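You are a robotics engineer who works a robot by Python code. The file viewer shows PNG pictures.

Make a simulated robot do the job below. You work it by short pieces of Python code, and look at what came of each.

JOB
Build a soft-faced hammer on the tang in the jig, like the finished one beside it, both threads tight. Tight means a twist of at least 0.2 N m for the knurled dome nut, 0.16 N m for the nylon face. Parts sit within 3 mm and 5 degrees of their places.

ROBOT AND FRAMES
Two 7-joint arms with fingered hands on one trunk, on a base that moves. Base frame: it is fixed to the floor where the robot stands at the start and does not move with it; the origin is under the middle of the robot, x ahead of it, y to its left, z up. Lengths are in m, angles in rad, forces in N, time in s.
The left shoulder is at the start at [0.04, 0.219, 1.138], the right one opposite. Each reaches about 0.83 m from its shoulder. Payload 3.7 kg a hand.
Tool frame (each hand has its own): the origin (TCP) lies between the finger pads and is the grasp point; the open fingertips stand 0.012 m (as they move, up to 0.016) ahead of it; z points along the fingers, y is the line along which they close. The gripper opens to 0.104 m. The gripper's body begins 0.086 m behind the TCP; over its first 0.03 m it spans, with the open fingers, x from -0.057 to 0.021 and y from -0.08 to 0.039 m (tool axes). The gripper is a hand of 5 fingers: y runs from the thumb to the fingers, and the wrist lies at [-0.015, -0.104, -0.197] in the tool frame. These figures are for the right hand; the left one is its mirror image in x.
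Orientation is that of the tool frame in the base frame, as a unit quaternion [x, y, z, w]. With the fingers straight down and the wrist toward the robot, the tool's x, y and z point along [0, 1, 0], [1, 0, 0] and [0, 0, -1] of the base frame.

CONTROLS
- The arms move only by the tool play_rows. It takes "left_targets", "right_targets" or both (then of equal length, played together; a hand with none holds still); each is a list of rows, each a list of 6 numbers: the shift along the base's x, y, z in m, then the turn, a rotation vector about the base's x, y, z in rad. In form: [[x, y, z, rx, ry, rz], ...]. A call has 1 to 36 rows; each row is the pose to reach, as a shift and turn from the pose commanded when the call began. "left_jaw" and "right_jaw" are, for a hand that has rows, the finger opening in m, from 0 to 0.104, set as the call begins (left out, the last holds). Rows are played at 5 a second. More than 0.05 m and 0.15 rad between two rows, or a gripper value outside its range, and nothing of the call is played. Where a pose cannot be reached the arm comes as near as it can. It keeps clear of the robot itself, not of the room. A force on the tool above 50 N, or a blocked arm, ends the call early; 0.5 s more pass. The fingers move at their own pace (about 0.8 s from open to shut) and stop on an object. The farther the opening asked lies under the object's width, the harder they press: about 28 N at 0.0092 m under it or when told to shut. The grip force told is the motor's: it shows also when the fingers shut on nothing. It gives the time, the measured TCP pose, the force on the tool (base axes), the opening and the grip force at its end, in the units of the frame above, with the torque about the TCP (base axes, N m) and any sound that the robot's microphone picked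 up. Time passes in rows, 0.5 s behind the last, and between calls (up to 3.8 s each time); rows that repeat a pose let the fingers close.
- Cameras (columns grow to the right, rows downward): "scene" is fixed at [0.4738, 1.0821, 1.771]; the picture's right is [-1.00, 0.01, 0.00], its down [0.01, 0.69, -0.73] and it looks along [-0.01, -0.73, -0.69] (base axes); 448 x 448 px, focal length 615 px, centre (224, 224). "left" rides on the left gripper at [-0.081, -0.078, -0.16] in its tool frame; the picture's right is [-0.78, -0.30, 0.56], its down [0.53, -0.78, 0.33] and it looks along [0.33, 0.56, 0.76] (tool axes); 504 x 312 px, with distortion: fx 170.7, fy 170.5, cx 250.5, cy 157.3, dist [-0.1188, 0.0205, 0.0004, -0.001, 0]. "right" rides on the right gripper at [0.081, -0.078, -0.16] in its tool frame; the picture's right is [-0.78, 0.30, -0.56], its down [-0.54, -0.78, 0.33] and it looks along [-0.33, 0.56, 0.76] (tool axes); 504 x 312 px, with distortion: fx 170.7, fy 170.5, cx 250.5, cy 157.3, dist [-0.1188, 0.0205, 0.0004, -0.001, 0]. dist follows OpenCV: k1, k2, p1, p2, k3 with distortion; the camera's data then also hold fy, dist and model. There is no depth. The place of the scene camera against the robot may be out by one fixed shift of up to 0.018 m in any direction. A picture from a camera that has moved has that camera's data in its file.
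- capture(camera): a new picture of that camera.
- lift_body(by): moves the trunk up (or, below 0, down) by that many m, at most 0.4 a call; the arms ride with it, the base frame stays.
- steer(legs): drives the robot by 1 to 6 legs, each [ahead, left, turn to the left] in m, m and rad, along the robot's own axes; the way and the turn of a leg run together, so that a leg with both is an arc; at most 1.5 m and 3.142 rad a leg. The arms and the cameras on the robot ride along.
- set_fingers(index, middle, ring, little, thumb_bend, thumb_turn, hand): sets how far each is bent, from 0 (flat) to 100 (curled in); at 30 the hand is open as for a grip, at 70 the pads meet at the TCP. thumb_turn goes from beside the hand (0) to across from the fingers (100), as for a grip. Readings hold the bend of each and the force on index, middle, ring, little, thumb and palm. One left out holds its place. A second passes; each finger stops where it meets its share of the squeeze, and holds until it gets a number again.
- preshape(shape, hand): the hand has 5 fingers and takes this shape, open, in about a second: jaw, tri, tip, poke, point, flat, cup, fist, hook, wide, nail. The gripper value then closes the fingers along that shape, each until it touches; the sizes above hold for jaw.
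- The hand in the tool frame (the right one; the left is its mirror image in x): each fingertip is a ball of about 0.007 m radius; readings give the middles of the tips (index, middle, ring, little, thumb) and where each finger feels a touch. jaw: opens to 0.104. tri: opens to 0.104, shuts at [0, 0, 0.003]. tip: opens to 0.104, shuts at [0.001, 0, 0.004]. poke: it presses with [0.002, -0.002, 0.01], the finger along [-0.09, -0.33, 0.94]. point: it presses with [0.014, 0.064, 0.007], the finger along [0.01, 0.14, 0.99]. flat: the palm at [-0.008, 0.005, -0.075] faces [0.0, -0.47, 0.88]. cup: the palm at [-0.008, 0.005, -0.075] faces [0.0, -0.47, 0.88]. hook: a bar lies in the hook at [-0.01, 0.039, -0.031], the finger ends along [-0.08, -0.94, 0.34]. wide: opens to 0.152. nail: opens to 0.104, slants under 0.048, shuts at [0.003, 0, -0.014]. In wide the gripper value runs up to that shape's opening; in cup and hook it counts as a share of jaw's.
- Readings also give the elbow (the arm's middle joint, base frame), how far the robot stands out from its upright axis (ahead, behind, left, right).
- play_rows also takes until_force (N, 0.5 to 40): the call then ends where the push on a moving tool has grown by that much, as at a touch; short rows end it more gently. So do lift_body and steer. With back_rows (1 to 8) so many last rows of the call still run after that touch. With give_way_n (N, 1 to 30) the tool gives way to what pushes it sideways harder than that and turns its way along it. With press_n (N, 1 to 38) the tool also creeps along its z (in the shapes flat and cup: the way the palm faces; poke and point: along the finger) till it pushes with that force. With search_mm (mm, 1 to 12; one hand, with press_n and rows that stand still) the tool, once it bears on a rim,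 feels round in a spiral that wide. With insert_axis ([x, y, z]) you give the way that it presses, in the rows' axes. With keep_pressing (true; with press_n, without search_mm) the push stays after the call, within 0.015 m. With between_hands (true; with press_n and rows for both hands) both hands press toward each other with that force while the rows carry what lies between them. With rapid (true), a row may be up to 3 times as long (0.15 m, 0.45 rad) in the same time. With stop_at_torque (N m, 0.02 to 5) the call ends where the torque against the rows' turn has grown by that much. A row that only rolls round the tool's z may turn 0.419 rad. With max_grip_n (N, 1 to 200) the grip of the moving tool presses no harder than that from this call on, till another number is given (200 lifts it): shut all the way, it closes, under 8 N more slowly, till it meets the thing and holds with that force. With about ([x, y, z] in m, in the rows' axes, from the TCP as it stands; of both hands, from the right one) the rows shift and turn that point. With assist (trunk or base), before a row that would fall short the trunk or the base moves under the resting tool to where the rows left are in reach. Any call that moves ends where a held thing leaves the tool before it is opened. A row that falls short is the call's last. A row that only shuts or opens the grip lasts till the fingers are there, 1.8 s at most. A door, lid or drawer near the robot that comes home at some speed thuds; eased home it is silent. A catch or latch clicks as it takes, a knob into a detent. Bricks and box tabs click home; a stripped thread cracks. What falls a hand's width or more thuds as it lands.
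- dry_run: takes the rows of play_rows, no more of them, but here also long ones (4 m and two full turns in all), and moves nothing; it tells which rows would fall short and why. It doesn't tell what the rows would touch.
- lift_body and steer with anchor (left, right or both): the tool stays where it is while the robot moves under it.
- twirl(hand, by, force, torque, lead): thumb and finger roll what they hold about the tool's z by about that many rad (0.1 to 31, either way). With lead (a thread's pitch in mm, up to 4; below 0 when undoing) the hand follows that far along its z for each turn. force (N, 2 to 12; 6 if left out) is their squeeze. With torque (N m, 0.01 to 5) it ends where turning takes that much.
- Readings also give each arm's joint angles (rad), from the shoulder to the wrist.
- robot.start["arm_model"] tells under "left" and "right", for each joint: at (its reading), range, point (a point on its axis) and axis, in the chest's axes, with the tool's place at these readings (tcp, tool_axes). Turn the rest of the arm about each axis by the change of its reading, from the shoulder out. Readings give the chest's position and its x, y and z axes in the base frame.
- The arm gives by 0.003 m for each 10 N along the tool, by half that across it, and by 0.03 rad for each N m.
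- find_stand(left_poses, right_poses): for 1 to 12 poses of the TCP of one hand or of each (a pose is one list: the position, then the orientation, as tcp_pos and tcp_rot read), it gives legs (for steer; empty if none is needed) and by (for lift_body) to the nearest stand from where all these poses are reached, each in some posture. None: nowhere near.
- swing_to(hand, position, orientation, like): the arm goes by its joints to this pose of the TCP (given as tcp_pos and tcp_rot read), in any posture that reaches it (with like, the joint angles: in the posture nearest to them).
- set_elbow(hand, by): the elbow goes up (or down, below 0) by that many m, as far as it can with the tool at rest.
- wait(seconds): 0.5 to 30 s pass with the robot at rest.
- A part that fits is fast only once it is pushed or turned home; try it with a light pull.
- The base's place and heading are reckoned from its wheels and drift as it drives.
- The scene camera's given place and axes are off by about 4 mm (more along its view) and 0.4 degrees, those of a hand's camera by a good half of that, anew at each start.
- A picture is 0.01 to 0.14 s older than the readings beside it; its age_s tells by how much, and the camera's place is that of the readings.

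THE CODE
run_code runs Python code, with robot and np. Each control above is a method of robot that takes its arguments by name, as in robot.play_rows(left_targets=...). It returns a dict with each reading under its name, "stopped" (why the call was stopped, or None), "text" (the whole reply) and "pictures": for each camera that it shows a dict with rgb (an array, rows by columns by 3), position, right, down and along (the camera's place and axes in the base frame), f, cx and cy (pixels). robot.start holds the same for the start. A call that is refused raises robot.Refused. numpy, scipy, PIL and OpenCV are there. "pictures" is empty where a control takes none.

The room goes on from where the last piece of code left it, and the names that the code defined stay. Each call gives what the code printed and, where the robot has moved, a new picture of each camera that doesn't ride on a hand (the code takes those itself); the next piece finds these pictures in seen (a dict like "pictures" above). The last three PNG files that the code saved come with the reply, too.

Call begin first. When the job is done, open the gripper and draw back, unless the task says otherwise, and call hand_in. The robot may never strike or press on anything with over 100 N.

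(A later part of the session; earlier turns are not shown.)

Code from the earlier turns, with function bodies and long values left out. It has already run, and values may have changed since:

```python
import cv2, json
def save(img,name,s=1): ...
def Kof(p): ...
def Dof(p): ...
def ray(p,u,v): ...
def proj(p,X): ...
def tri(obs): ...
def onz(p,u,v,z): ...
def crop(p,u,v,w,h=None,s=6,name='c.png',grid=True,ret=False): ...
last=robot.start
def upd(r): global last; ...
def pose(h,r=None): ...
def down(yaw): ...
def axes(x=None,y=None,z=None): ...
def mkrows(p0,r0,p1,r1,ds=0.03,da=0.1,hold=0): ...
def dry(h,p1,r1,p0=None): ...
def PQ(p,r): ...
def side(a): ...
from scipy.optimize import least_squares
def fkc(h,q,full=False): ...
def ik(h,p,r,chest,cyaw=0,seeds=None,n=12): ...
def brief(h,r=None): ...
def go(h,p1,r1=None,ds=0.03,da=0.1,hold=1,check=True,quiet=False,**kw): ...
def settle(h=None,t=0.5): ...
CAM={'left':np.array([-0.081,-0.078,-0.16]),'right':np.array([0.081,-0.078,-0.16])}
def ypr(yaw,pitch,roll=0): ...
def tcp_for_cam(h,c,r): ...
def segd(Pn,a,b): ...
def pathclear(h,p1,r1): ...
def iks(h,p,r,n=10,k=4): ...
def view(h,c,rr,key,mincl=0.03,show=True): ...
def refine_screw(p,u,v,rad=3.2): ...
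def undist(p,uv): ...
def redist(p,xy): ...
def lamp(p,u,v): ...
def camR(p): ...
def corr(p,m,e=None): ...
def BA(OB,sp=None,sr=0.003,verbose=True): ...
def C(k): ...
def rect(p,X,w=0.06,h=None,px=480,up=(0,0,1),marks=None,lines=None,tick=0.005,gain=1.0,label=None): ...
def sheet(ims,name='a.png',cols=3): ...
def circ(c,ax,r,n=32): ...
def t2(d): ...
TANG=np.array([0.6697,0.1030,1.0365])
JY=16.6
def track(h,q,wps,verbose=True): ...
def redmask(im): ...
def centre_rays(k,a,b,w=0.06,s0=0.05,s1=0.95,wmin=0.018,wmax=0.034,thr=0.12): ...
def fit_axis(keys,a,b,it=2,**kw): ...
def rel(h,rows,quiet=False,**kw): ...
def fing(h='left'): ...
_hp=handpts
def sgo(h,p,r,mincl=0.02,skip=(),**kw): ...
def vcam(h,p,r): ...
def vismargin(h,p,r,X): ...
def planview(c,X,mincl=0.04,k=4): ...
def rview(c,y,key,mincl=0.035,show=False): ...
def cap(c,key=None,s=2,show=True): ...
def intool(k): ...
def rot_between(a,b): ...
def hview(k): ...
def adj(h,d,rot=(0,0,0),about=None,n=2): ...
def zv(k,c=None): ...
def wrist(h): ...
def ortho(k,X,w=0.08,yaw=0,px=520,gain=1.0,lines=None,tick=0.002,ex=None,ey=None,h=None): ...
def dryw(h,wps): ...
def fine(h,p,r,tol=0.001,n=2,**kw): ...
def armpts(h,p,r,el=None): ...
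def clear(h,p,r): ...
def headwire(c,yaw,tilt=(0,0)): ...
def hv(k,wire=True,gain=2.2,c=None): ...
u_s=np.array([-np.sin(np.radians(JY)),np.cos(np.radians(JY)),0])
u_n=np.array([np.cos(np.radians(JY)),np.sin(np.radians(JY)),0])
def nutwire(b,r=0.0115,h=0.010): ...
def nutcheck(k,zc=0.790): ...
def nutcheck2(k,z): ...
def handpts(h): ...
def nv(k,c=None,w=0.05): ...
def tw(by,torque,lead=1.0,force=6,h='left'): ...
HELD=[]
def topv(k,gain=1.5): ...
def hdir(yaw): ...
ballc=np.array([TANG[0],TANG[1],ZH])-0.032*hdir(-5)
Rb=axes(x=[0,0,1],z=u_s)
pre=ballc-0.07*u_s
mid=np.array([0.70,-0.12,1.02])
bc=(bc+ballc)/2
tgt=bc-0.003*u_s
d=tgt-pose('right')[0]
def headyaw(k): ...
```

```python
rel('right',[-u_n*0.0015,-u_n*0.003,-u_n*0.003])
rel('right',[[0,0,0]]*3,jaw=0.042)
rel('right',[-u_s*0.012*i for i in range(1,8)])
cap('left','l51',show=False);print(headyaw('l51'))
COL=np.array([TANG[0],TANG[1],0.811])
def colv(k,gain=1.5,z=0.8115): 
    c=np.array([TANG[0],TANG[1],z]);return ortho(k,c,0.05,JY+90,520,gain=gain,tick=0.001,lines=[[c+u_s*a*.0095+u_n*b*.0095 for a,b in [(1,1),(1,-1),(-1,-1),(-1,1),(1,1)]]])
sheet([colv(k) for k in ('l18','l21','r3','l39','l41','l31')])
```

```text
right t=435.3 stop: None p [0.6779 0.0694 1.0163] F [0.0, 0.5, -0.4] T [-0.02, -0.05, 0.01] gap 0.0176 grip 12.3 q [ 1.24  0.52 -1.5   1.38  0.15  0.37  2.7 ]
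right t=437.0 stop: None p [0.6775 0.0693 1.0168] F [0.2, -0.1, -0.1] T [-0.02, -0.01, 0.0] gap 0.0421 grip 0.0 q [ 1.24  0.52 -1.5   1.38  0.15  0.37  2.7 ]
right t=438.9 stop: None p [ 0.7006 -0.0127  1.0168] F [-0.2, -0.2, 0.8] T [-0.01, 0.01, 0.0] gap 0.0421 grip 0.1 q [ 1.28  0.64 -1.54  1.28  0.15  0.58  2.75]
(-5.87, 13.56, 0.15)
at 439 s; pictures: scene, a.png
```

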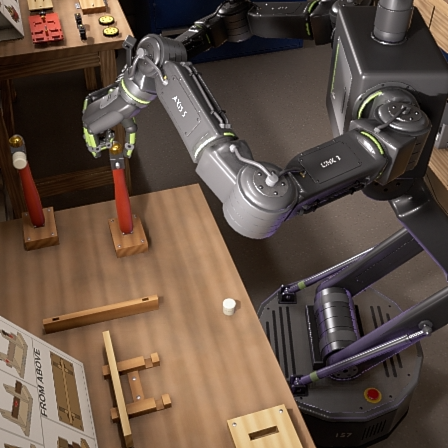

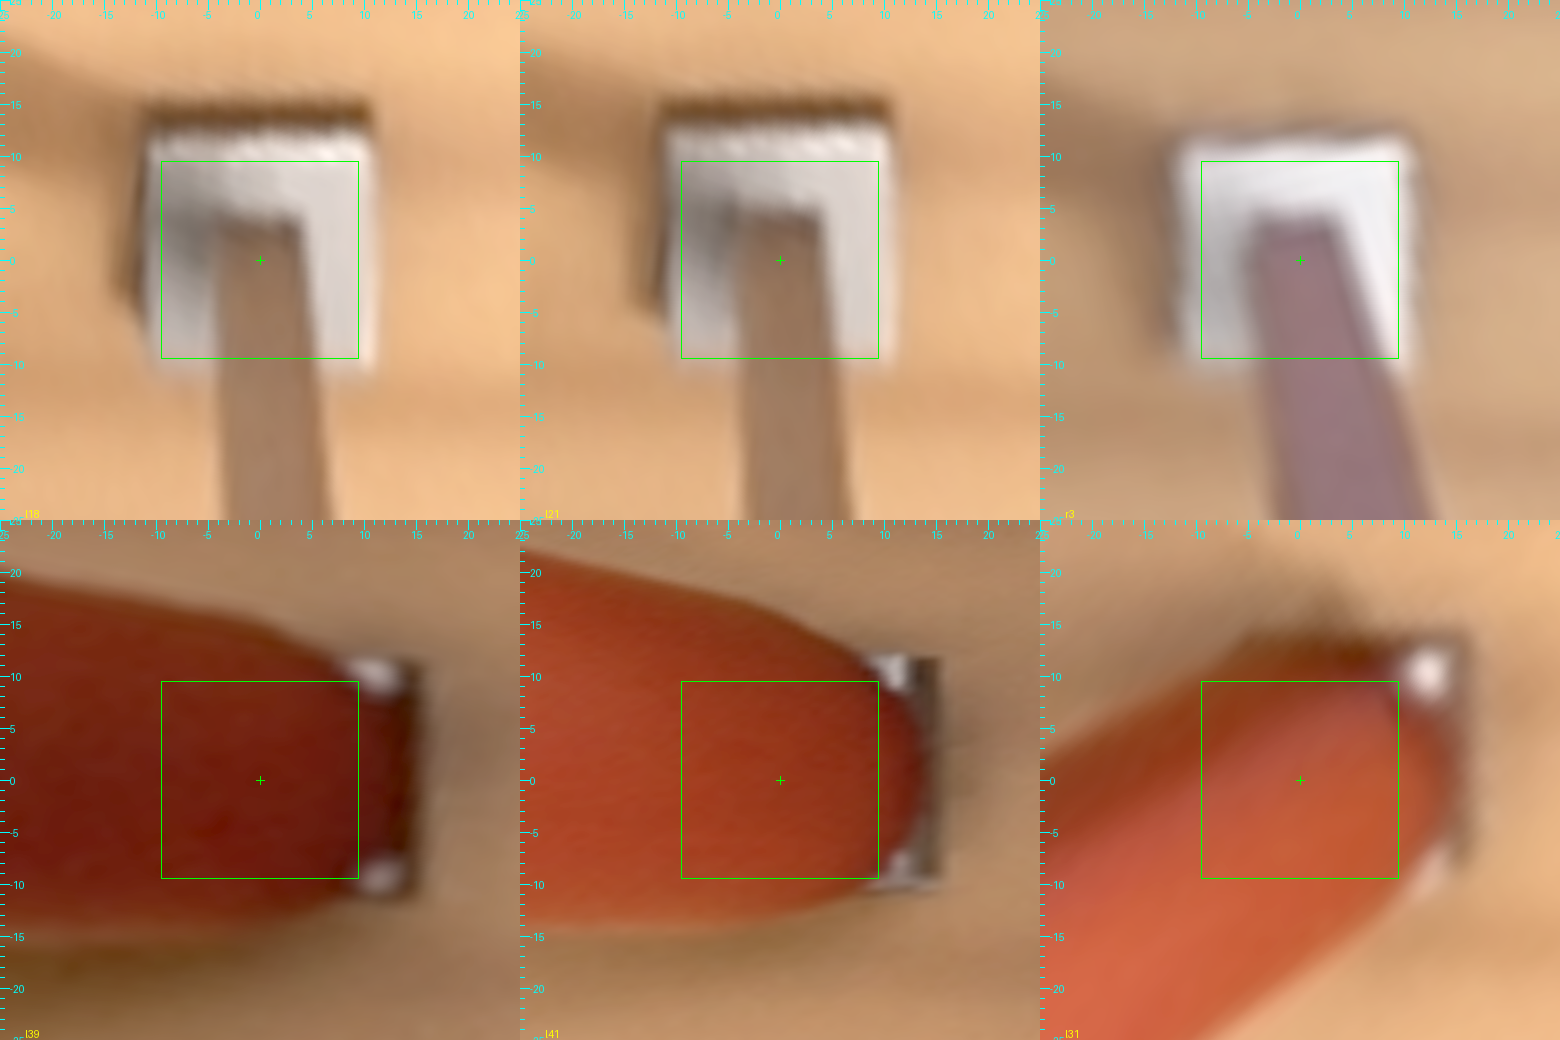

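```python
sgo('left',[0.71,0.27,1.06],down(-10))
sgo('left',[0.7475,0.2787,0.87],down(-25))
sgo('left',[0.7475,0.2787,0.805],down(-25),mincl=0.005,ds=0.015);settle();cap('left','l52')
def colv(k,gain=1.7,z=0.8115,c=(0.008,0)): 
    cc=np.array([TANG[0],TANG[1],z]);return ortho(k,cc+u_s*c[0],0.04,JY+90,700,gain=gain,tick=0.001,lines=[[cc+u_s*0.015+u_n*b for b in (-.02,.02)]])
sheet([colv(k) for k in ('l41','l52')])
```

```text
{'tang': 0.063, 'ref': 0.176, 'refhead': 0.152, 'jig': 0.254, 'head': 0.051, 'board': 0.152, 'bar': 0.241, 'table': 0.269, 'other': 0.172}
left t=440.9 stop: None p [0.7087 0.2694 1.0602] F [0.4, -0.5, -0.2] T [0.01, 0.0, -0.02] gap 0.0388 grip 0.1 q [ 1.58  0.87 -1.21  1.52  1.28 -1.36  0.44]
    err mm [-1.3 -0.6  0.2] deg [ 0.01  0.16 -0.14]
{'tang': 0.085, 'ref': 0.173, 'refhead': 0.134, 'jig': 0.144, 'head': 0.056, 'board': 0.091, 'bar': 0.061, 'table': 0.079, 'other': 0.212}
left t=443.0 stop: None p [0.7502 0.2784 0.8667] F [-0.5, -0.8, 0.9] T [-0.01, 0.0, -0.01] gap 0.0388 grip 0.0 q [ 1.25  0.8  -1.28  1.24  1.36 -0.9  -0.04]
    err mm [ 2.7 -0.3 -3.3] deg [-0.13 -0.22 -0.  ]
{'tang': 0.088, 'ref': 0.172, 'refhead': 0.149, 'jig': 0.123, 'head': 0.055, 'board': 0.084, 'bar': 0.021, 'table': 0.014, 'other': 0.212}
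left t=444.2 stop: None p [0.7488 0.2807 0.8069] F [0.3, -0.2, 0.8] T [0.0, 0.01, 0.02] gap 0.0388 grip 0.0 q [ 1.14  0.77 -1.28  1.18  1.35 -0.8  -0.09]
    err mm [1.3 2.  1.9] deg [ 0.16 -0.04 -0.16]
at 445 s; pictures: scene, l52.png, a.png
```

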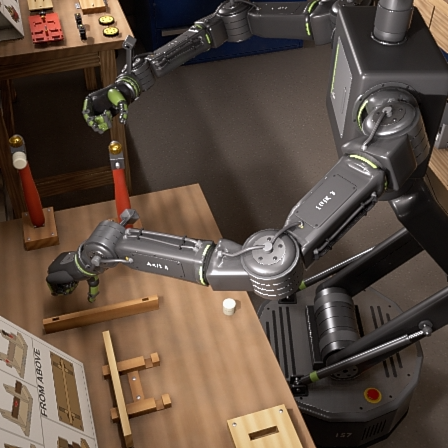

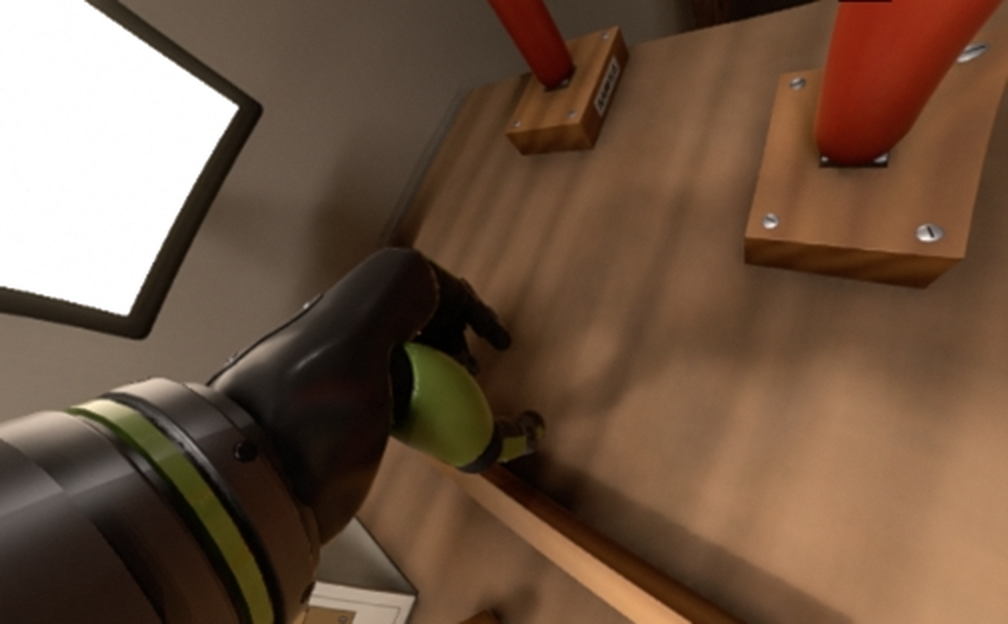

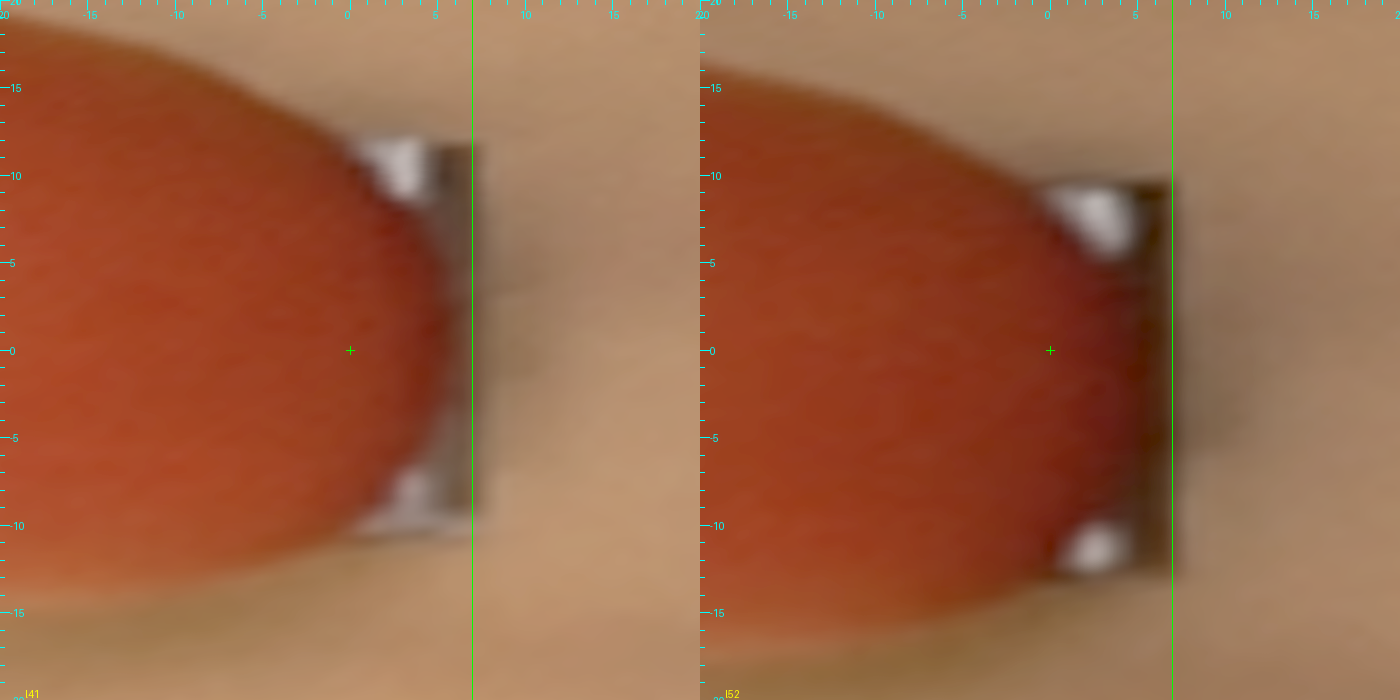

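```python
rel('left',[[0,0,0.012*i] for i in range(1,7)])
sgo('left',[0.71,0.26,1.08],down(0))
upd(robot.preshape(shape='jaw',hand='left'))
Rg=down(JY-5.7);g=np.array([TANG[0],TANG[1],1.0215])-0.004*hdir(-5.7)
sgo('left',g+[0,0,0.05],Rg,jaw=0.05,mincl=0.005)
d=g+[0,0,0.05]-pose('left')[0]
rel('left',[[d[0]*.7,d[1]*.7,d[2]*.7-0.005*i] for i in range(0,11)],until_force=3)
rel('left',[[0,0,0]]*3,jaw=0.032,max_grip_n=15,quiet=True)
rel('left',[[0,0,0]]*4,jaw=0.012,max_grip_n=15);fing()
def mtorque(h,n=6):
    T=[];F=[]
    for i in range(n):
        settle();T.append(last[h+'_ft_torque']);F.append(last[h+'_mean force'])
    return np.mean(T,0).round(3),np.mean(F,0).round(2)
print(mtorque('left'))
cap('left','l53',show=False);cap('right','r45',show=False)
for i in range(3):
    adj('left',[0,0,0],[0,0,np.radians(2)],about=[TANG[0],TANG[1],1.02]);print(mtorque('left',4))
cap('left','l54',show=False);cap('right','r46',show=False)
sheet([topv('l53',2),topv('l54',2),nv('r45',c=TANG-[0,0,0.02],w=0.08),nv('r46',c=TANG-[0,0,0.02],w=0.08)],cols=2)
```

```text
left t=446.3 stop: None p [0.7463 0.2798 0.8762] F [0.5, 0.2, 0.1] T [0.03, 0.01, 0.0] gap 0.0388 grip 0.1 q [ 1.27  0.82 -1.28  1.28  1.36 -0.93 -0.02]
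{'tang': 0.083, 'ref': 0.175, 'refhead': 0.133, 'jig': 0.151, 'head': 0.058, 'board': 0.093, 'bar': 0.074, 'table': 0.095, 'other': 0.209}
left t=448.3 stop: None p [0.7102 0.2614 1.0811] F [-0.1, 0.5, 0.9] T [-0.03, -0.02, 0.01] gap 0.0388 grip 0.1 q [ 1.66  0.82 -1.24  1.52  1.22 -1.47  0.65]
    err mm [0.2 1.4 1.1] deg [-0.32  0.32 -0.16]
{'tang': 0.036, 'ref': 0.111, 'refhead': 0.097, 'jig': 0.247, 'head': 0.039, 'board': 0.142, 'bar': 0.258, 'table': 0.278, 'other': 0.079}
left t=451.9 stop: None p [0.671  0.0971 1.0706] F [-0.8, -1.0, -0.2] T [-0.02, -0.03, -0.03] gap 0.0501 grip 0.0 q [ 1.68  0.47 -1.3   1.66  1.05 -1.72  1.26]
    err mm [ 0.5 -2.  -0.9] deg [ 0.43 -0.2   0.38]
left t=454.6 stop: None p [0.6702 0.0992 1.0211] F [0.8, -0.3, 0.3] T [0.02, 0.0, -0.01] gap 0.0501 grip 0.0 q [ 1.64  0.5  -1.37  1.71  1.01 -1.66  1.32]
left t=457.6 stop: None p [0.6702 0.0992 1.0209] F [0.9, 1.1, -0.2] T [-0.01, 0.01, 0.01] gap 0.0201 grip 15.3 q [ 1.64  0.5  -1.37  1.71  1.01 -1.66  1.32]
bend [62.0, 62.0, 63.0, 67.0, 62.0, 100.0] forces [8.8, 4.8, 1.7, 0.0, 15.0, 0.0] gap 0.0201 grip 15.3
   tips [[-0.0059, 0.0188, 0.0034], [0.0111, 0.0169, 0.0038], [0.0289, 0.0179, -0.0004], [0.0429, 0.0126, -0.0114], [-0.001, -0.0185, 0.0033]]
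   touch [[-0.0074, 0.0131, 0.0051], [0.0106, 0.0135, 0.0041], [0.0275, 0.0122, 0.0001], None, [0.0004, -0.0127, 0.0031]]
(array([0.005, 0.005, 0.013]), array([ 0.17,  0.21, -0.05]))
left t=461.5 stop: None p [0.6698 0.0993 1.021 ] F [0.1, 0.7, -0.7] T [0.01, 0.0, -0.04] gap 0.0195 grip 14.9 q [ 1.64  0.49 -1.37  1.71  1.01 -1.68  1.35]
(array([-0.008, -0.012, -0.012]), array([ 0.32, -0.01,  0.04]))
left t=464.6 stop: None p [0.6703 0.0997 1.0212] F [-0.5, -0.6, 0.1] T [-0.04, 0.01, -0.04] gap 0.0194 grip 15.2 q [ 1.64  0.48 -1.38  1.7   1.01 -1.7   1.37]
(array([ 0.002,  0.   , -0.025]), array([ 0.08, -0.2 , -0.1 ]))
left t=467.3 stop: None p [0.6692 0.1002 1.0221] F [1.1, 0.4, -1.6] T [-0.01, 0.03, -0.09] gap 0.0194 grip 14.9 q [ 1.64  0.47 -1.38  1.69  1.   -1.72  1.41]
(array([-0.012,  0.022, -0.108]), array([ 0.14, -0.11, -0.39]))
at 469 s; pictures: scene, a.png
```

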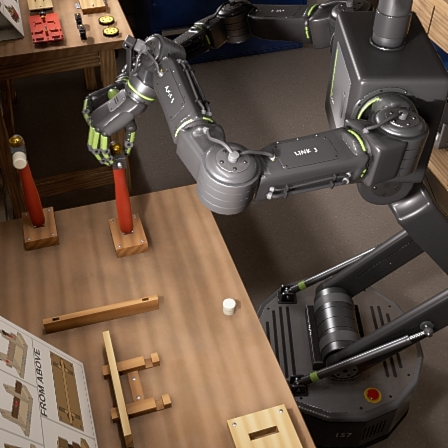

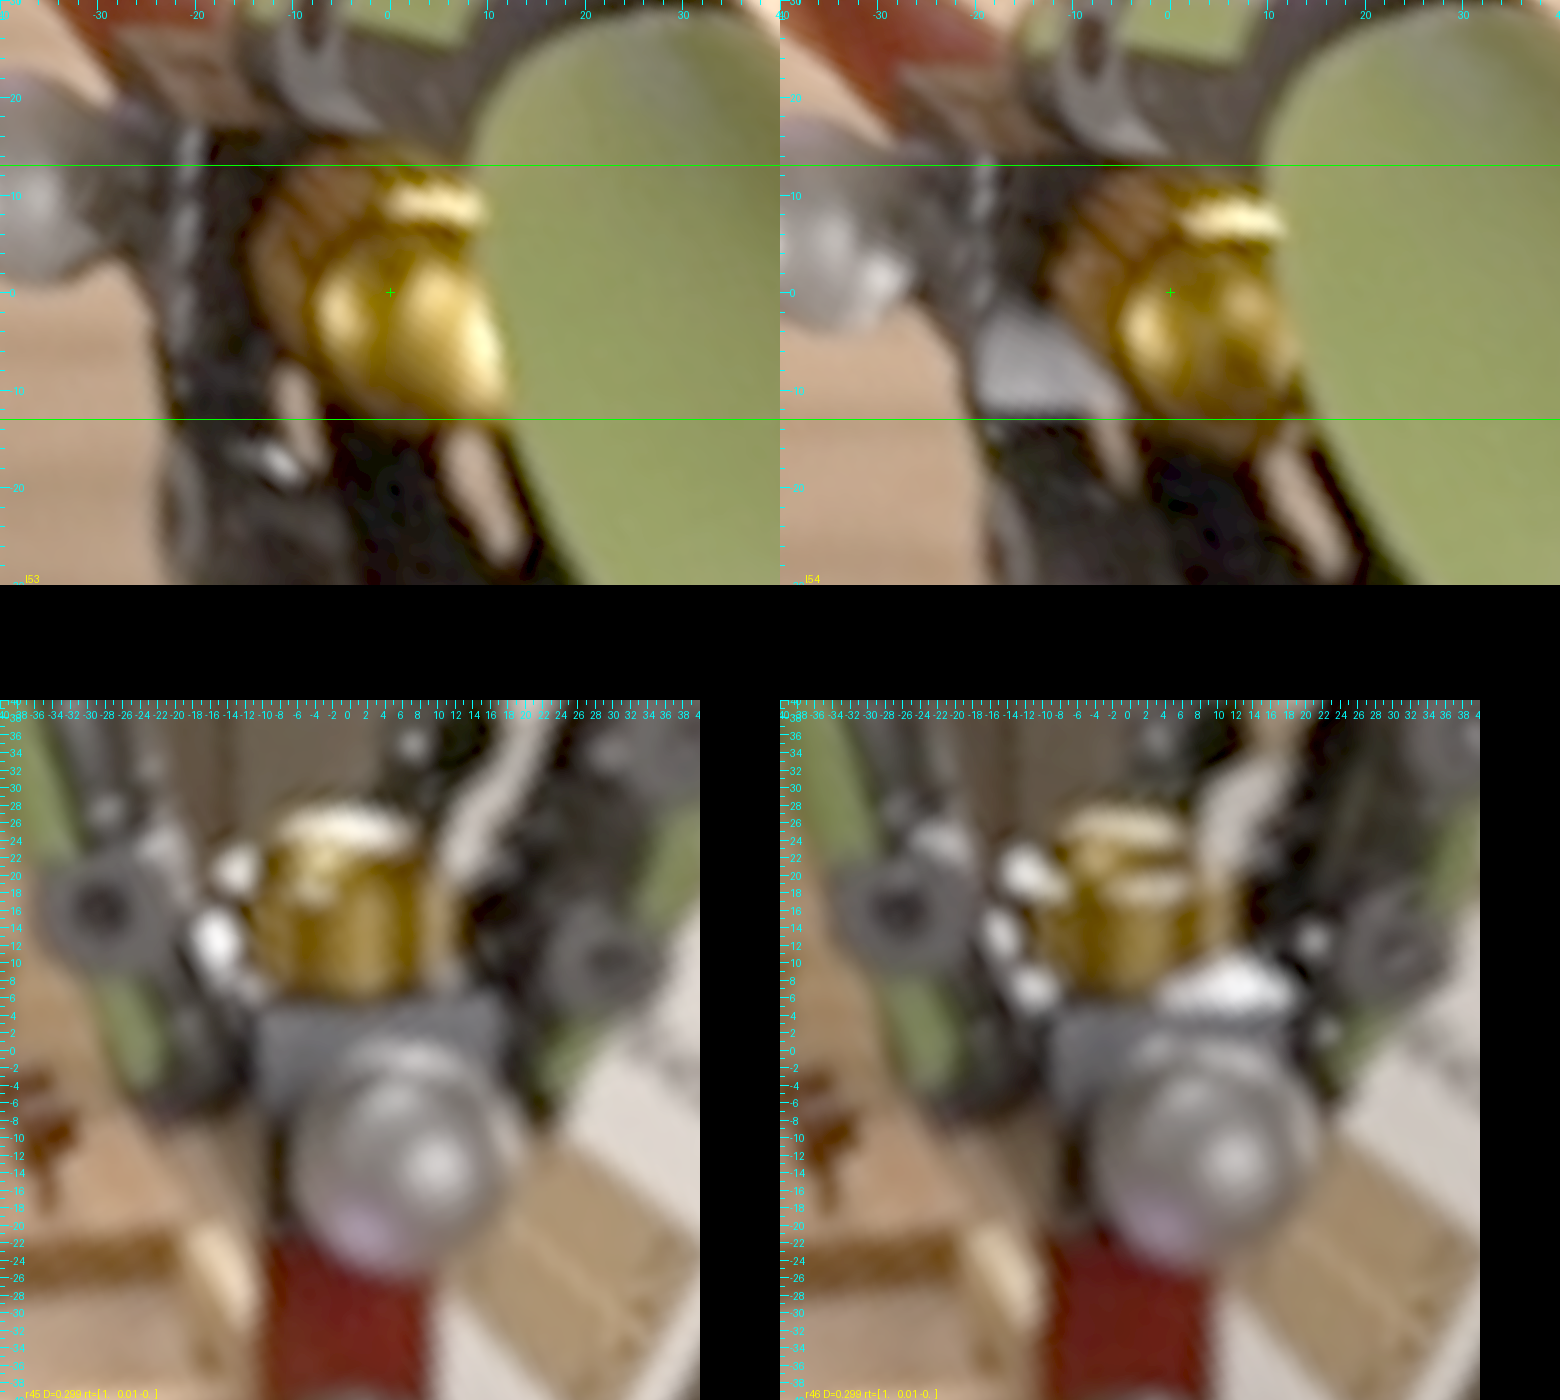

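```python
adj('left',[0,0,0],[0,0,np.radians(-1.5)],about=[TANG[0],TANG[1],1.02]);print(mtorque('left',4))
Xc=np.array([COL+u_s*a+u_n*b for a in (-.015,.015) for b in (-.015,.015)])
for c in ([0.595,0.075,0.89],[0.60,0.07,0.91],[0.68,0.02,0.90]):
    print(c);planview(c,Xc,mincl=0.03,k=3)
```

```text
left t=470.0 stop: None p [0.6687 0.1    1.0222] F [0.2, -0.7, -0.5] T [-0.02, 0.01, -0.11] gap 0.0185 grip 15.3 q [ 1.64  0.48 -1.37  1.69  1.01 -1.71  1.39]
(array([-0.008,  0.028, -0.08 ]), array([ 0.5 , -0.02, -0.01]))
[0.595, 0.075, 0.89]
[0.6, 0.07, 0.91]
[0.68, 0.02, 0.9]
at 472 s; pictures: scene
```

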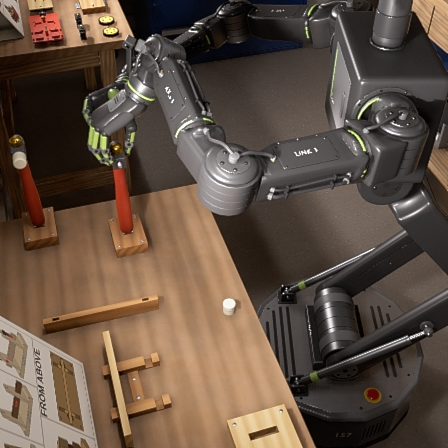

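```python
adj('left',[0,0,0],[0,0,np.radians(-1.5)],about=[TANG[0],TANG[1],1.02]);print(mtorque('left',4))
rel('left',[[0,0,0]]*3,jaw=0.05)
rel('left',[[0,0,0.011*i] for i in range(1,6)])
sgo('left',[0.665,0.17,1.075],down(0),mincl=0.01);settle();cap('left','l55',show=False);print(headyaw('l55'))
for c in ([0.57,0.07,0.93],[0.56,0.06,0.96],[0.66,-0.02,0.95]):
    print(c);planview(c,Xc,mincl=0.02,k=3)
```

```text
left t=473.0 stop: None p [0.6714 0.0989 1.0215] F [-0.2, 0.2, 0.3] T [-0.02, 0.06, -0.03] gap 0.0185 grip 14.6 q [ 1.64  0.48 -1.37  1.7   1.01 -1.7   1.36]
(array([-0.015,  0.015,  0.002]), array([ 0.21,  0.2 , -0.16]))
left t=477.1 stop: None p [0.6705 0.0976 1.0229] F [0.3, -0.3, 0.5] T [-0.03, -0.02, -0.01] gap 0.049 grip 0.1 q [ 1.64  0.48 -1.37  1.7   1.01 -1.7   1.36]
left t=478.4 stop: None p [0.6691 0.098  1.0785] F [-0.1, 0.7, 0.0] T [0.0, 0.03, 0.0] gap 0.049 grip 0.0 q [ 1.73  0.45 -1.31  1.63  1.08 -1.77  1.3 ]
{'tang': 0.044, 'ref': 0.117, 'refhead': 0.11, 'jig': 0.252, 'head': 0.05, 'board': 0.228, 'bar': 0.272, 'table': 0.281, 'other': 0.091}
left t=479.6 stop: None p [0.665  0.1731 1.0762] F [0.1, 0.1, 0.7] T [0.0, 0.01, 0.03] gap 0.049 grip 0.1 q [ 1.68  0.72 -1.24  1.74  1.17 -1.59  0.95]
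    err mm [0.  3.1 1.2] deg [-0.08  0.08  0.  ]
(-0.79, 14.35, 0.22)
[0.57, 0.07, 0.93]
[52.977  0.025  0.    40.     0.   ] [ 0.7326 -0.011   0.8576] 0.63 [ 0.73  0.23 -1.09  1.59 -0.48 -1.14  1.26]
[75.877  0.025 10.    40.     0.   ] [0.7442 0.0185 0.8576] 0.69 [ 0.91  0.29 -1.29  1.54 -0.34 -1.    1.39]
[ 48.399   0.039  20.     40.    -15.   ] [0.7478 0.0074 0.8778] 0.68 [ 0.92  0.28 -1.27  1.57 -0.34 -1.06  1.16]
[0.56, 0.06, 0.96]
[39.988  0.055  0.    40.     0.   ] [ 0.7226 -0.021   0.8876] 0.66 [ 0.74  0.26 -1.05  1.71 -0.43 -1.21  1.18]
[69.732  0.037 10.    40.     0.   ] [0.7342 0.0085 0.8876] 0.73 [ 0.92  0.33 -1.25  1.65 -0.28 -1.06  1.3 ]
[89.523  0.036 10.    30.     0.   ] [0.7194 0.0059 0.8604] 0.75 [ 0.98  0.34 -1.31  1.66 -0.05 -1.12  1.26]
[0.66, -0.02, 0.95]
[ 58.146   0.023  90.     10.    -30.   ] [0.8101 0.0738 0.867 ] 0.4 [ 1.33 -0.   -1.37  0.58 -1.22  0.69  1.67]
[ 74.326   0.021  90.     20.    -30.   ] [0.8101 0.0868 0.8845] 0.43 [ 1.3   0.03 -1.33  0.6  -1.02  0.64  1.53]
at 480 s; pictures: scene
```

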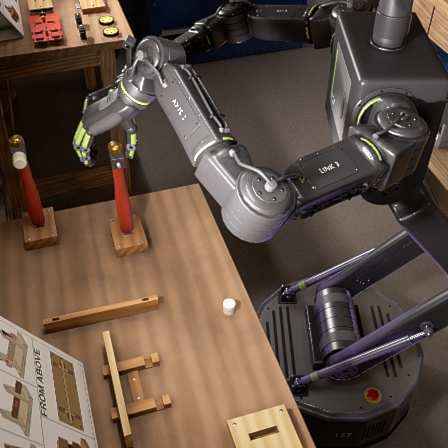

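```python
sgo('right',[0.70,-0.12,1.0],ypr(50,70))
cC=[0.56,0.065,0.955];yC=(10,38,0)
rview(cC,yC,'r47',mincl=0.025,show=True);brief('right')
def colv2(k,gain=1.7,z=0.8115): 
    cc=np.array([TANG[0],TANG[1],z]);return ortho(k,cc-u_n*0.008,0.04,JY-90,700,gain=gain,tick=0.001,lines=[[cc-u_n*0.015+u_s*b for b in (-.02,.02)]])
sheet([colv2('l18'),colv2('r47')])
```

```text
{'tang': 0.109, 'ref': 0.106, 'refhead': 0.098, 'jig': 0.171, 'head': 0.076, 'board': 0.417, 'bar': 0.35, 'table': 0.135, 'other': 0.143}
right t=484.6 stop: None p [ 0.6992 -0.1191  0.997 ] F [0.4, 0.0, 0.7] T [0.01, -0.01, 0.0] gap 0.0421 grip 0.0 q [ 0.57  0.74 -0.62  1.64 -0.26  0.38  1.25]
    err mm [-0.8  0.9 -3. ] deg [-0.35  0.1  -0.15]
{'tang': 0.057, 'ref': 0.074, 'refhead': 0.107, 'jig': 0.04, 'head': 0.04, 'board': 0.374, 'bar': 0.237, 'table': 0.046, 'other': 0.119}
right t=487.9 stop: None p [0.735  0.0119 0.8771] F [-0.4, 1.2, 0.3] T [0.0, -0.02, -0.04] gap 0.0421 grip 0.1 q [ 0.78  0.26 -1.06  1.64 -0.3  -1.01  1.12]
at 488 s; pictures: scene, r47.png, a.png
```

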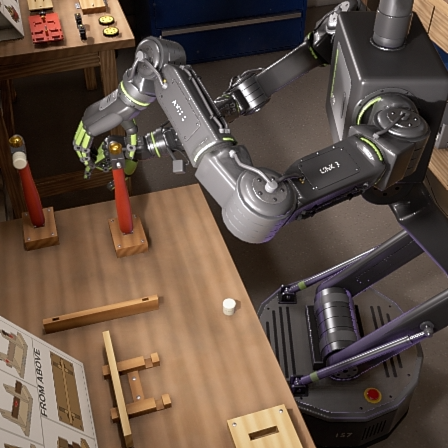

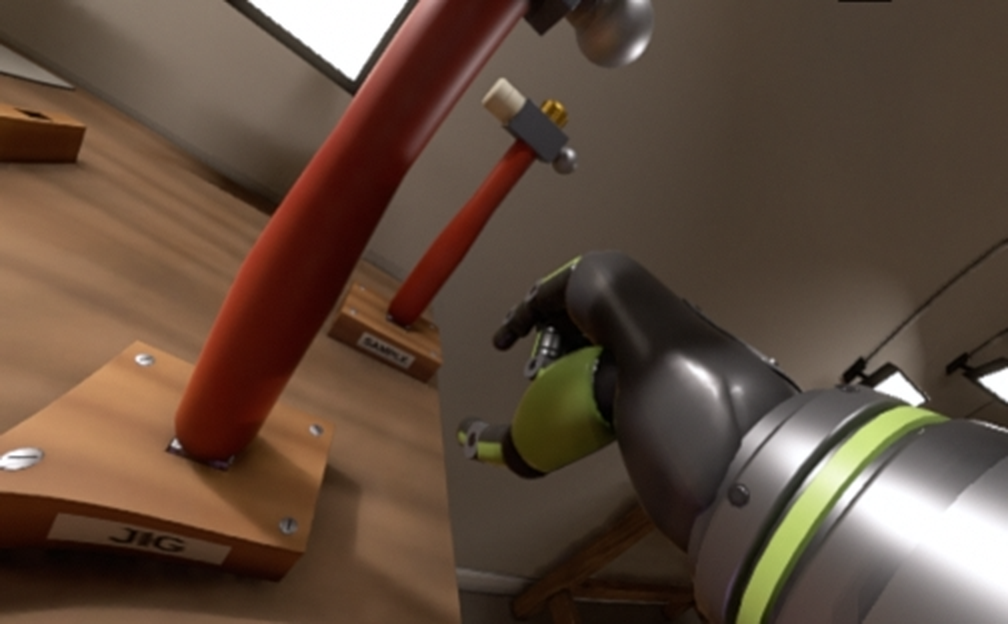

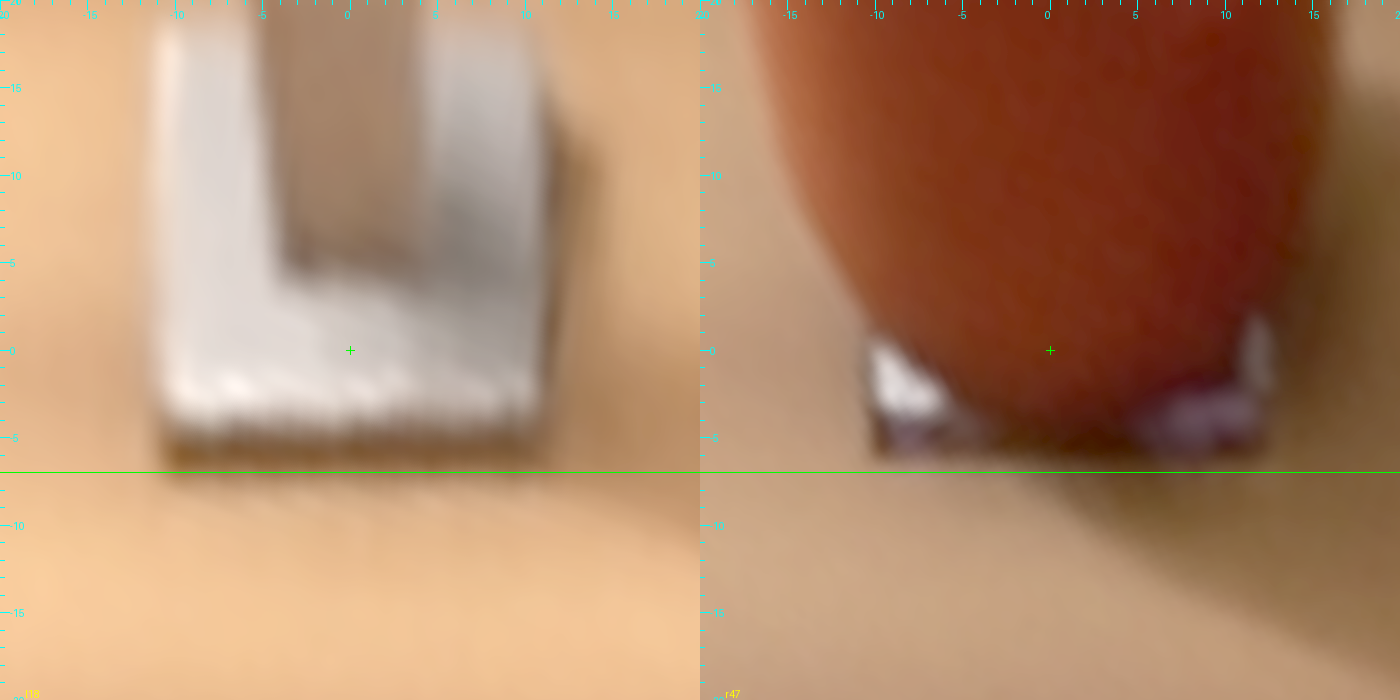

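```python
rview([0.545,0.06,1.06],(0,50,0),'r48',mincl=0.025,show=True)
upd(robot.preshape(shape='tri',hand='left'));fing()
rel('left',[[0,0,0]]*4,jaw=0.024);fing()
rel('left',[[0,0,0]]*4,jaw=0.045);fing()
```

```text
{'tang': 0.06, 'ref': 0.074, 'refhead': 0.088, 'jig': 0.048, 'head': 0.028, 'board': 0.379, 'bar': 0.241, 'table': 0.055, 'other': 0.08}
bend [31.0, 31.0, 92.0, 93.0, 30.0, 97.0] forces [0.0, 0.0, 0.0, 0.0, 0.1, 0.0] gap 0.1029 grip 0.1
   tips [[-0.0084, 0.0571, 0.0027], [0.0094, 0.0585, 0.0038], [0.0246, -0.0078, -0.0508], [0.0375, -0.0093, -0.0575], [-0.0005, -0.0583, 0.0023]]
   touch None
left t=493.5 stop: None p [0.6653 0.1724 1.0731] F [-0.6, 0.7, 0.2] T [-0.02, 0.02, -0.01] gap 0.0233 grip 0.0 q [ 1.68  0.72 -1.24  1.74  1.17 -1.58  0.95]
bend [60.0, 61.0, 95.0, 96.0, 61.0, 100.0] forces [0.0, 0.0, 0.1, 0.0, 0.0, 0.0] gap 0.0233 grip 0.0
   tips [[-0.0087, 0.0193, 0.0033], [0.009, 0.0186, 0.0033], [0.0255, -0.0075, -0.0548], [0.0373, -0.0079, -0.061], [0.0005, -0.0194, 0.0044]]
   touch None
left t=494.9 stop: None p [0.6653 0.1725 1.0729] F [-0.9, 0.5, 0.0] T [0.01, -0.02, -0.04] gap 0.0431 grip 0.1 q [ 1.67  0.72 -1.24  1.74  1.17 -1.58  0.95]
bend [52.0, 52.0, 95.0, 96.0, 54.0, 100.0] forces [0.0, 0.0, 0.0, 0.0, 0.0, 0.0] gap 0.0431 grip 0.1
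   tips [[-0.0084, 0.0306, 0.0037], [0.0084, 0.0303, 0.0046], [0.0255, -0.0075, -0.0548], [0.0373, -0.0079, -0.061], [0.0005, -0.0303, 0.0028]]
   touch None
at 495 s; pictures: scene, r48.png
```

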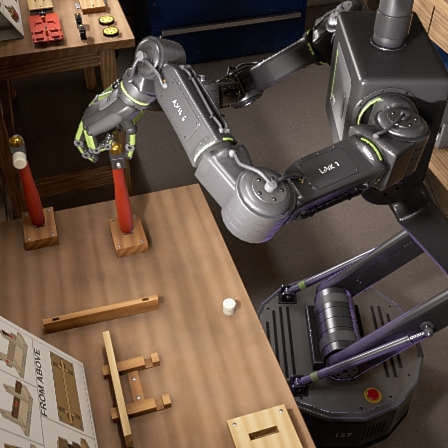

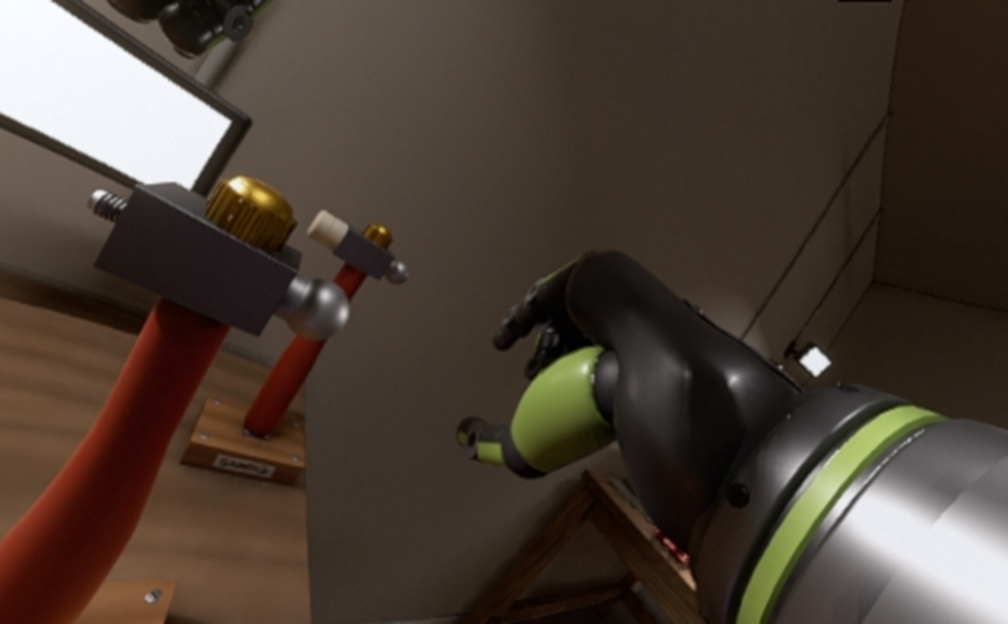

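```python
def handpts(h):
    if last[h+'_shape'] in('tip','tri'):
        sg=1 if h=='left' else -1
        o=[[0,y,z,0.011] for y,z in [(0.02,0),(0.033,-0.02),(0.04,-0.045),(0.04,-0.07),(-0.02,0),(-0.035,-0.025),(-0.04,-0.05),(-0.04,-0.09)]]
        o+=[[sg*x,y,z,0.012] for x in (0.01,0.03,0.047) for y,z in [(0.0,-0.045),(0.015,-0.035),(0.035,-0.07),(0.02,-0.09),(0,-0.12),(-0.03,-0.11)]]
        o+=[[sg*0.015,-0.104,-0.197,0.055],[sg*0.015,-0.06,-0.14,0.045],list(CAM[h])+[0.035]]
        o=np.array(o)
    else: o=_hp(h)
    return np.vstack([o,HELD]) if h=='left' and len(HELD) else o
Rg=down(22);g=np.array([TANG[0],TANG[1],1.0412])-Rg.apply([0,0.0012,0])
sgo('left',g+[0,0,0.03],Rg,mincl=0.0,skip=('tang',))
e=[g+[0,0,0.03]-pose('left')[0]]
rel('left',[[0,0,-0.005*i] for i in (1,2,2)]);e.append(g+[0,0,0.02]-pose('left')[0]);d=np.mean(e,0);print(e)
rel('left',[[d[0],d[1],d[2]-0.004*i] for i in range(0,6)],until_force=3);print(g-pose('left')[0])
rel('left',[[0,0,0]]*3,jaw=0.030,max_grip_n=10,quiet=True)
rel('left',[[0,0,0]]*4,jaw=0.008,max_grip_n=22);fing();print(mtorque('left',4))
cap('right','r49',show=False);cap('left','l56',show=False)
sheet([nv('r49',c=TANG-[0,0,0.004]),topv('l56',2)])
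```

```text
{'tang': 0.013, 'ref': 0.153, 'refhead': 0.144, 'jig': 0.246, 'head': 0.03, 'board': 0.265, 'bar': 0.288, 'table': 0.28, 'other': 0.056}
left t=496.4 stop: None p [0.6667 0.1021 1.0721] F [-0.2, 0.5, 0.0] T [0.0, 0.01, 0.01] gap 0.0431 grip 0.0 q [ 1.75  0.43 -1.37  1.61  1.09 -1.81  1.44]
    err mm [-1.9 -0.5  0.9] deg [-0.32  0.35  0.27]
left t=497.1 stop: None p [0.6695 0.1011 1.0606] F [0.8, -0.2, -0.4] T [0.0, 0.03, -0.02] gap 0.0431 grip 0.0 q [ 1.74  0.44 -1.38  1.62  1.08 -1.8   1.45]
[array([ 0.0019,  0.0005, -0.0009]), array([-0.0009,  0.0015,  0.0006])]
left t=498.8 stop: None p [0.6709 0.1018 1.0432] F [-0.4, -0.7, 0.0] T [0.04, -0.02, -0.02] gap 0.0431 grip 0.0 q [ 1.7   0.44 -1.39  1.64  1.05 -1.78  1.47]
[-0.0023  0.0008 -0.002 ]
left t=501.5 stop: None p [0.6704 0.1024 1.0466] F [-0.9, -0.5, 5.7] T [0.04, 0.0, -0.02] gap 0.0128 grip 18.0 q [ 1.71  0.44 -1.38  1.64  1.05 -1.78  1.46]
bend [70.0, 64.0, 100.0, 100.0, 65.0, 100.0] forces [5.0, 10.5, 0.0, 0.0, 14.5, 0.0] gap 0.0128 grip 18.0
   tips [[-0.008, 0.0097, 0.003], [0.0097, 0.0142, 0.0049], [0.0248, -0.007, -0.0622], [0.0361, -0.0071, -0.0679], [-0.0012, -0.0091, 0.0018]]
   touch [[-0.0054, 0.0104, 0.0097], [0.0063, 0.0128, 0.0101], None, None, [0.0002, -0.0099, 0.0067]]
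(array([ 0.012, -0.03 , -0.025]), array([ 0.24, -0.08,  6.08]))
at 504 s; pictures: scene, a.png
```

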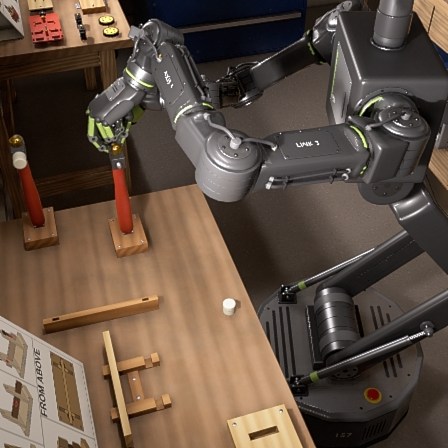

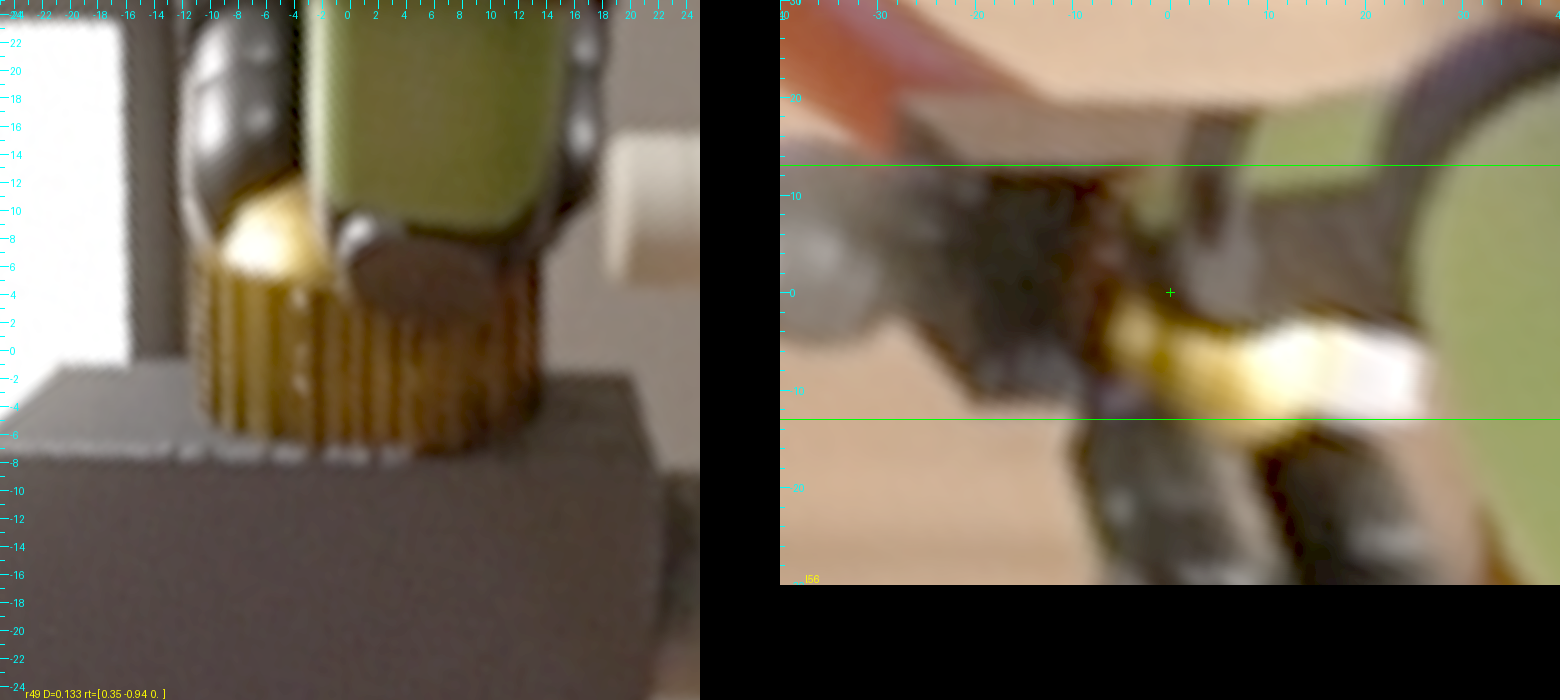

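```python
rel('left',[[0,0,0]]*3,jaw=0.04)
rel('left',[[-0.0005,0.0005,-0.002],[-0.001,0.0007,-0.004],[-0.001,0.0007,-0.004]],until_force=3)
rel('left',[[0,0,0]]*3,jaw=0.030,max_grip_n=10,quiet=True)
rel('left',[[0,0,0]]*4,jaw=0.016,max_grip_n=10);fing();print(mtorque('left',2))
cap('right','r50',show=False);cap('left','l57',show=False)
sheet([nv('r50',c=TANG-[0,0,0.004]),topv('l57',2)])
```

```text
left t=505.3 stop: None p [0.6706 0.1024 1.0466] F [0.3, -0.3, 0.2] T [0.02, 0.04, 0.03] gap 0.0405 grip 0.1 q [ 1.71  0.44 -1.38  1.64  1.05 -1.78  1.46]
left t=506.1 stop: None p [0.6694 0.1013 1.0385] F [0.2, 0.7, 0.4] T [0.02, -0.01, 0.0] gap 0.0405 grip 0.1 q [ 1.69  0.45 -1.39  1.66  1.04 -1.77  1.48]
left t=509.0 stop: None p [0.6696 0.1012 1.0388] F [-0.3, 0.1, 0.4] T [0.02, -0.02, 0.0] gap 0.0191 grip 6.9 q [ 1.69  0.45 -1.39  1.66  1.04 -1.77  1.48]
bend [65.0, 63.0, 100.0, 100.0, 62.0, 100.0] forces [2.9, 3.5, 0.0, 0.0, 6.0, 0.1] gap 0.0191 grip 6.9
   tips [[-0.0079, 0.0134, 0.0038], [0.0085, 0.0165, 0.0041], [0.0256, -0.007, -0.0629], [0.0357, -0.0063, -0.0673], [0.0004, -0.0173, 0.0026]]
   touch [[-0.0049, 0.0095, 0.004], [0.0102, 0.0136, 0.0075], None, None, [0.0005, -0.0127, 0.0036]]
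(array([ 0.01 , -0.015, -0.025]), array([0.48, 0.14, 0.1 ]))
at 510 s; pictures: scene, a.png
```

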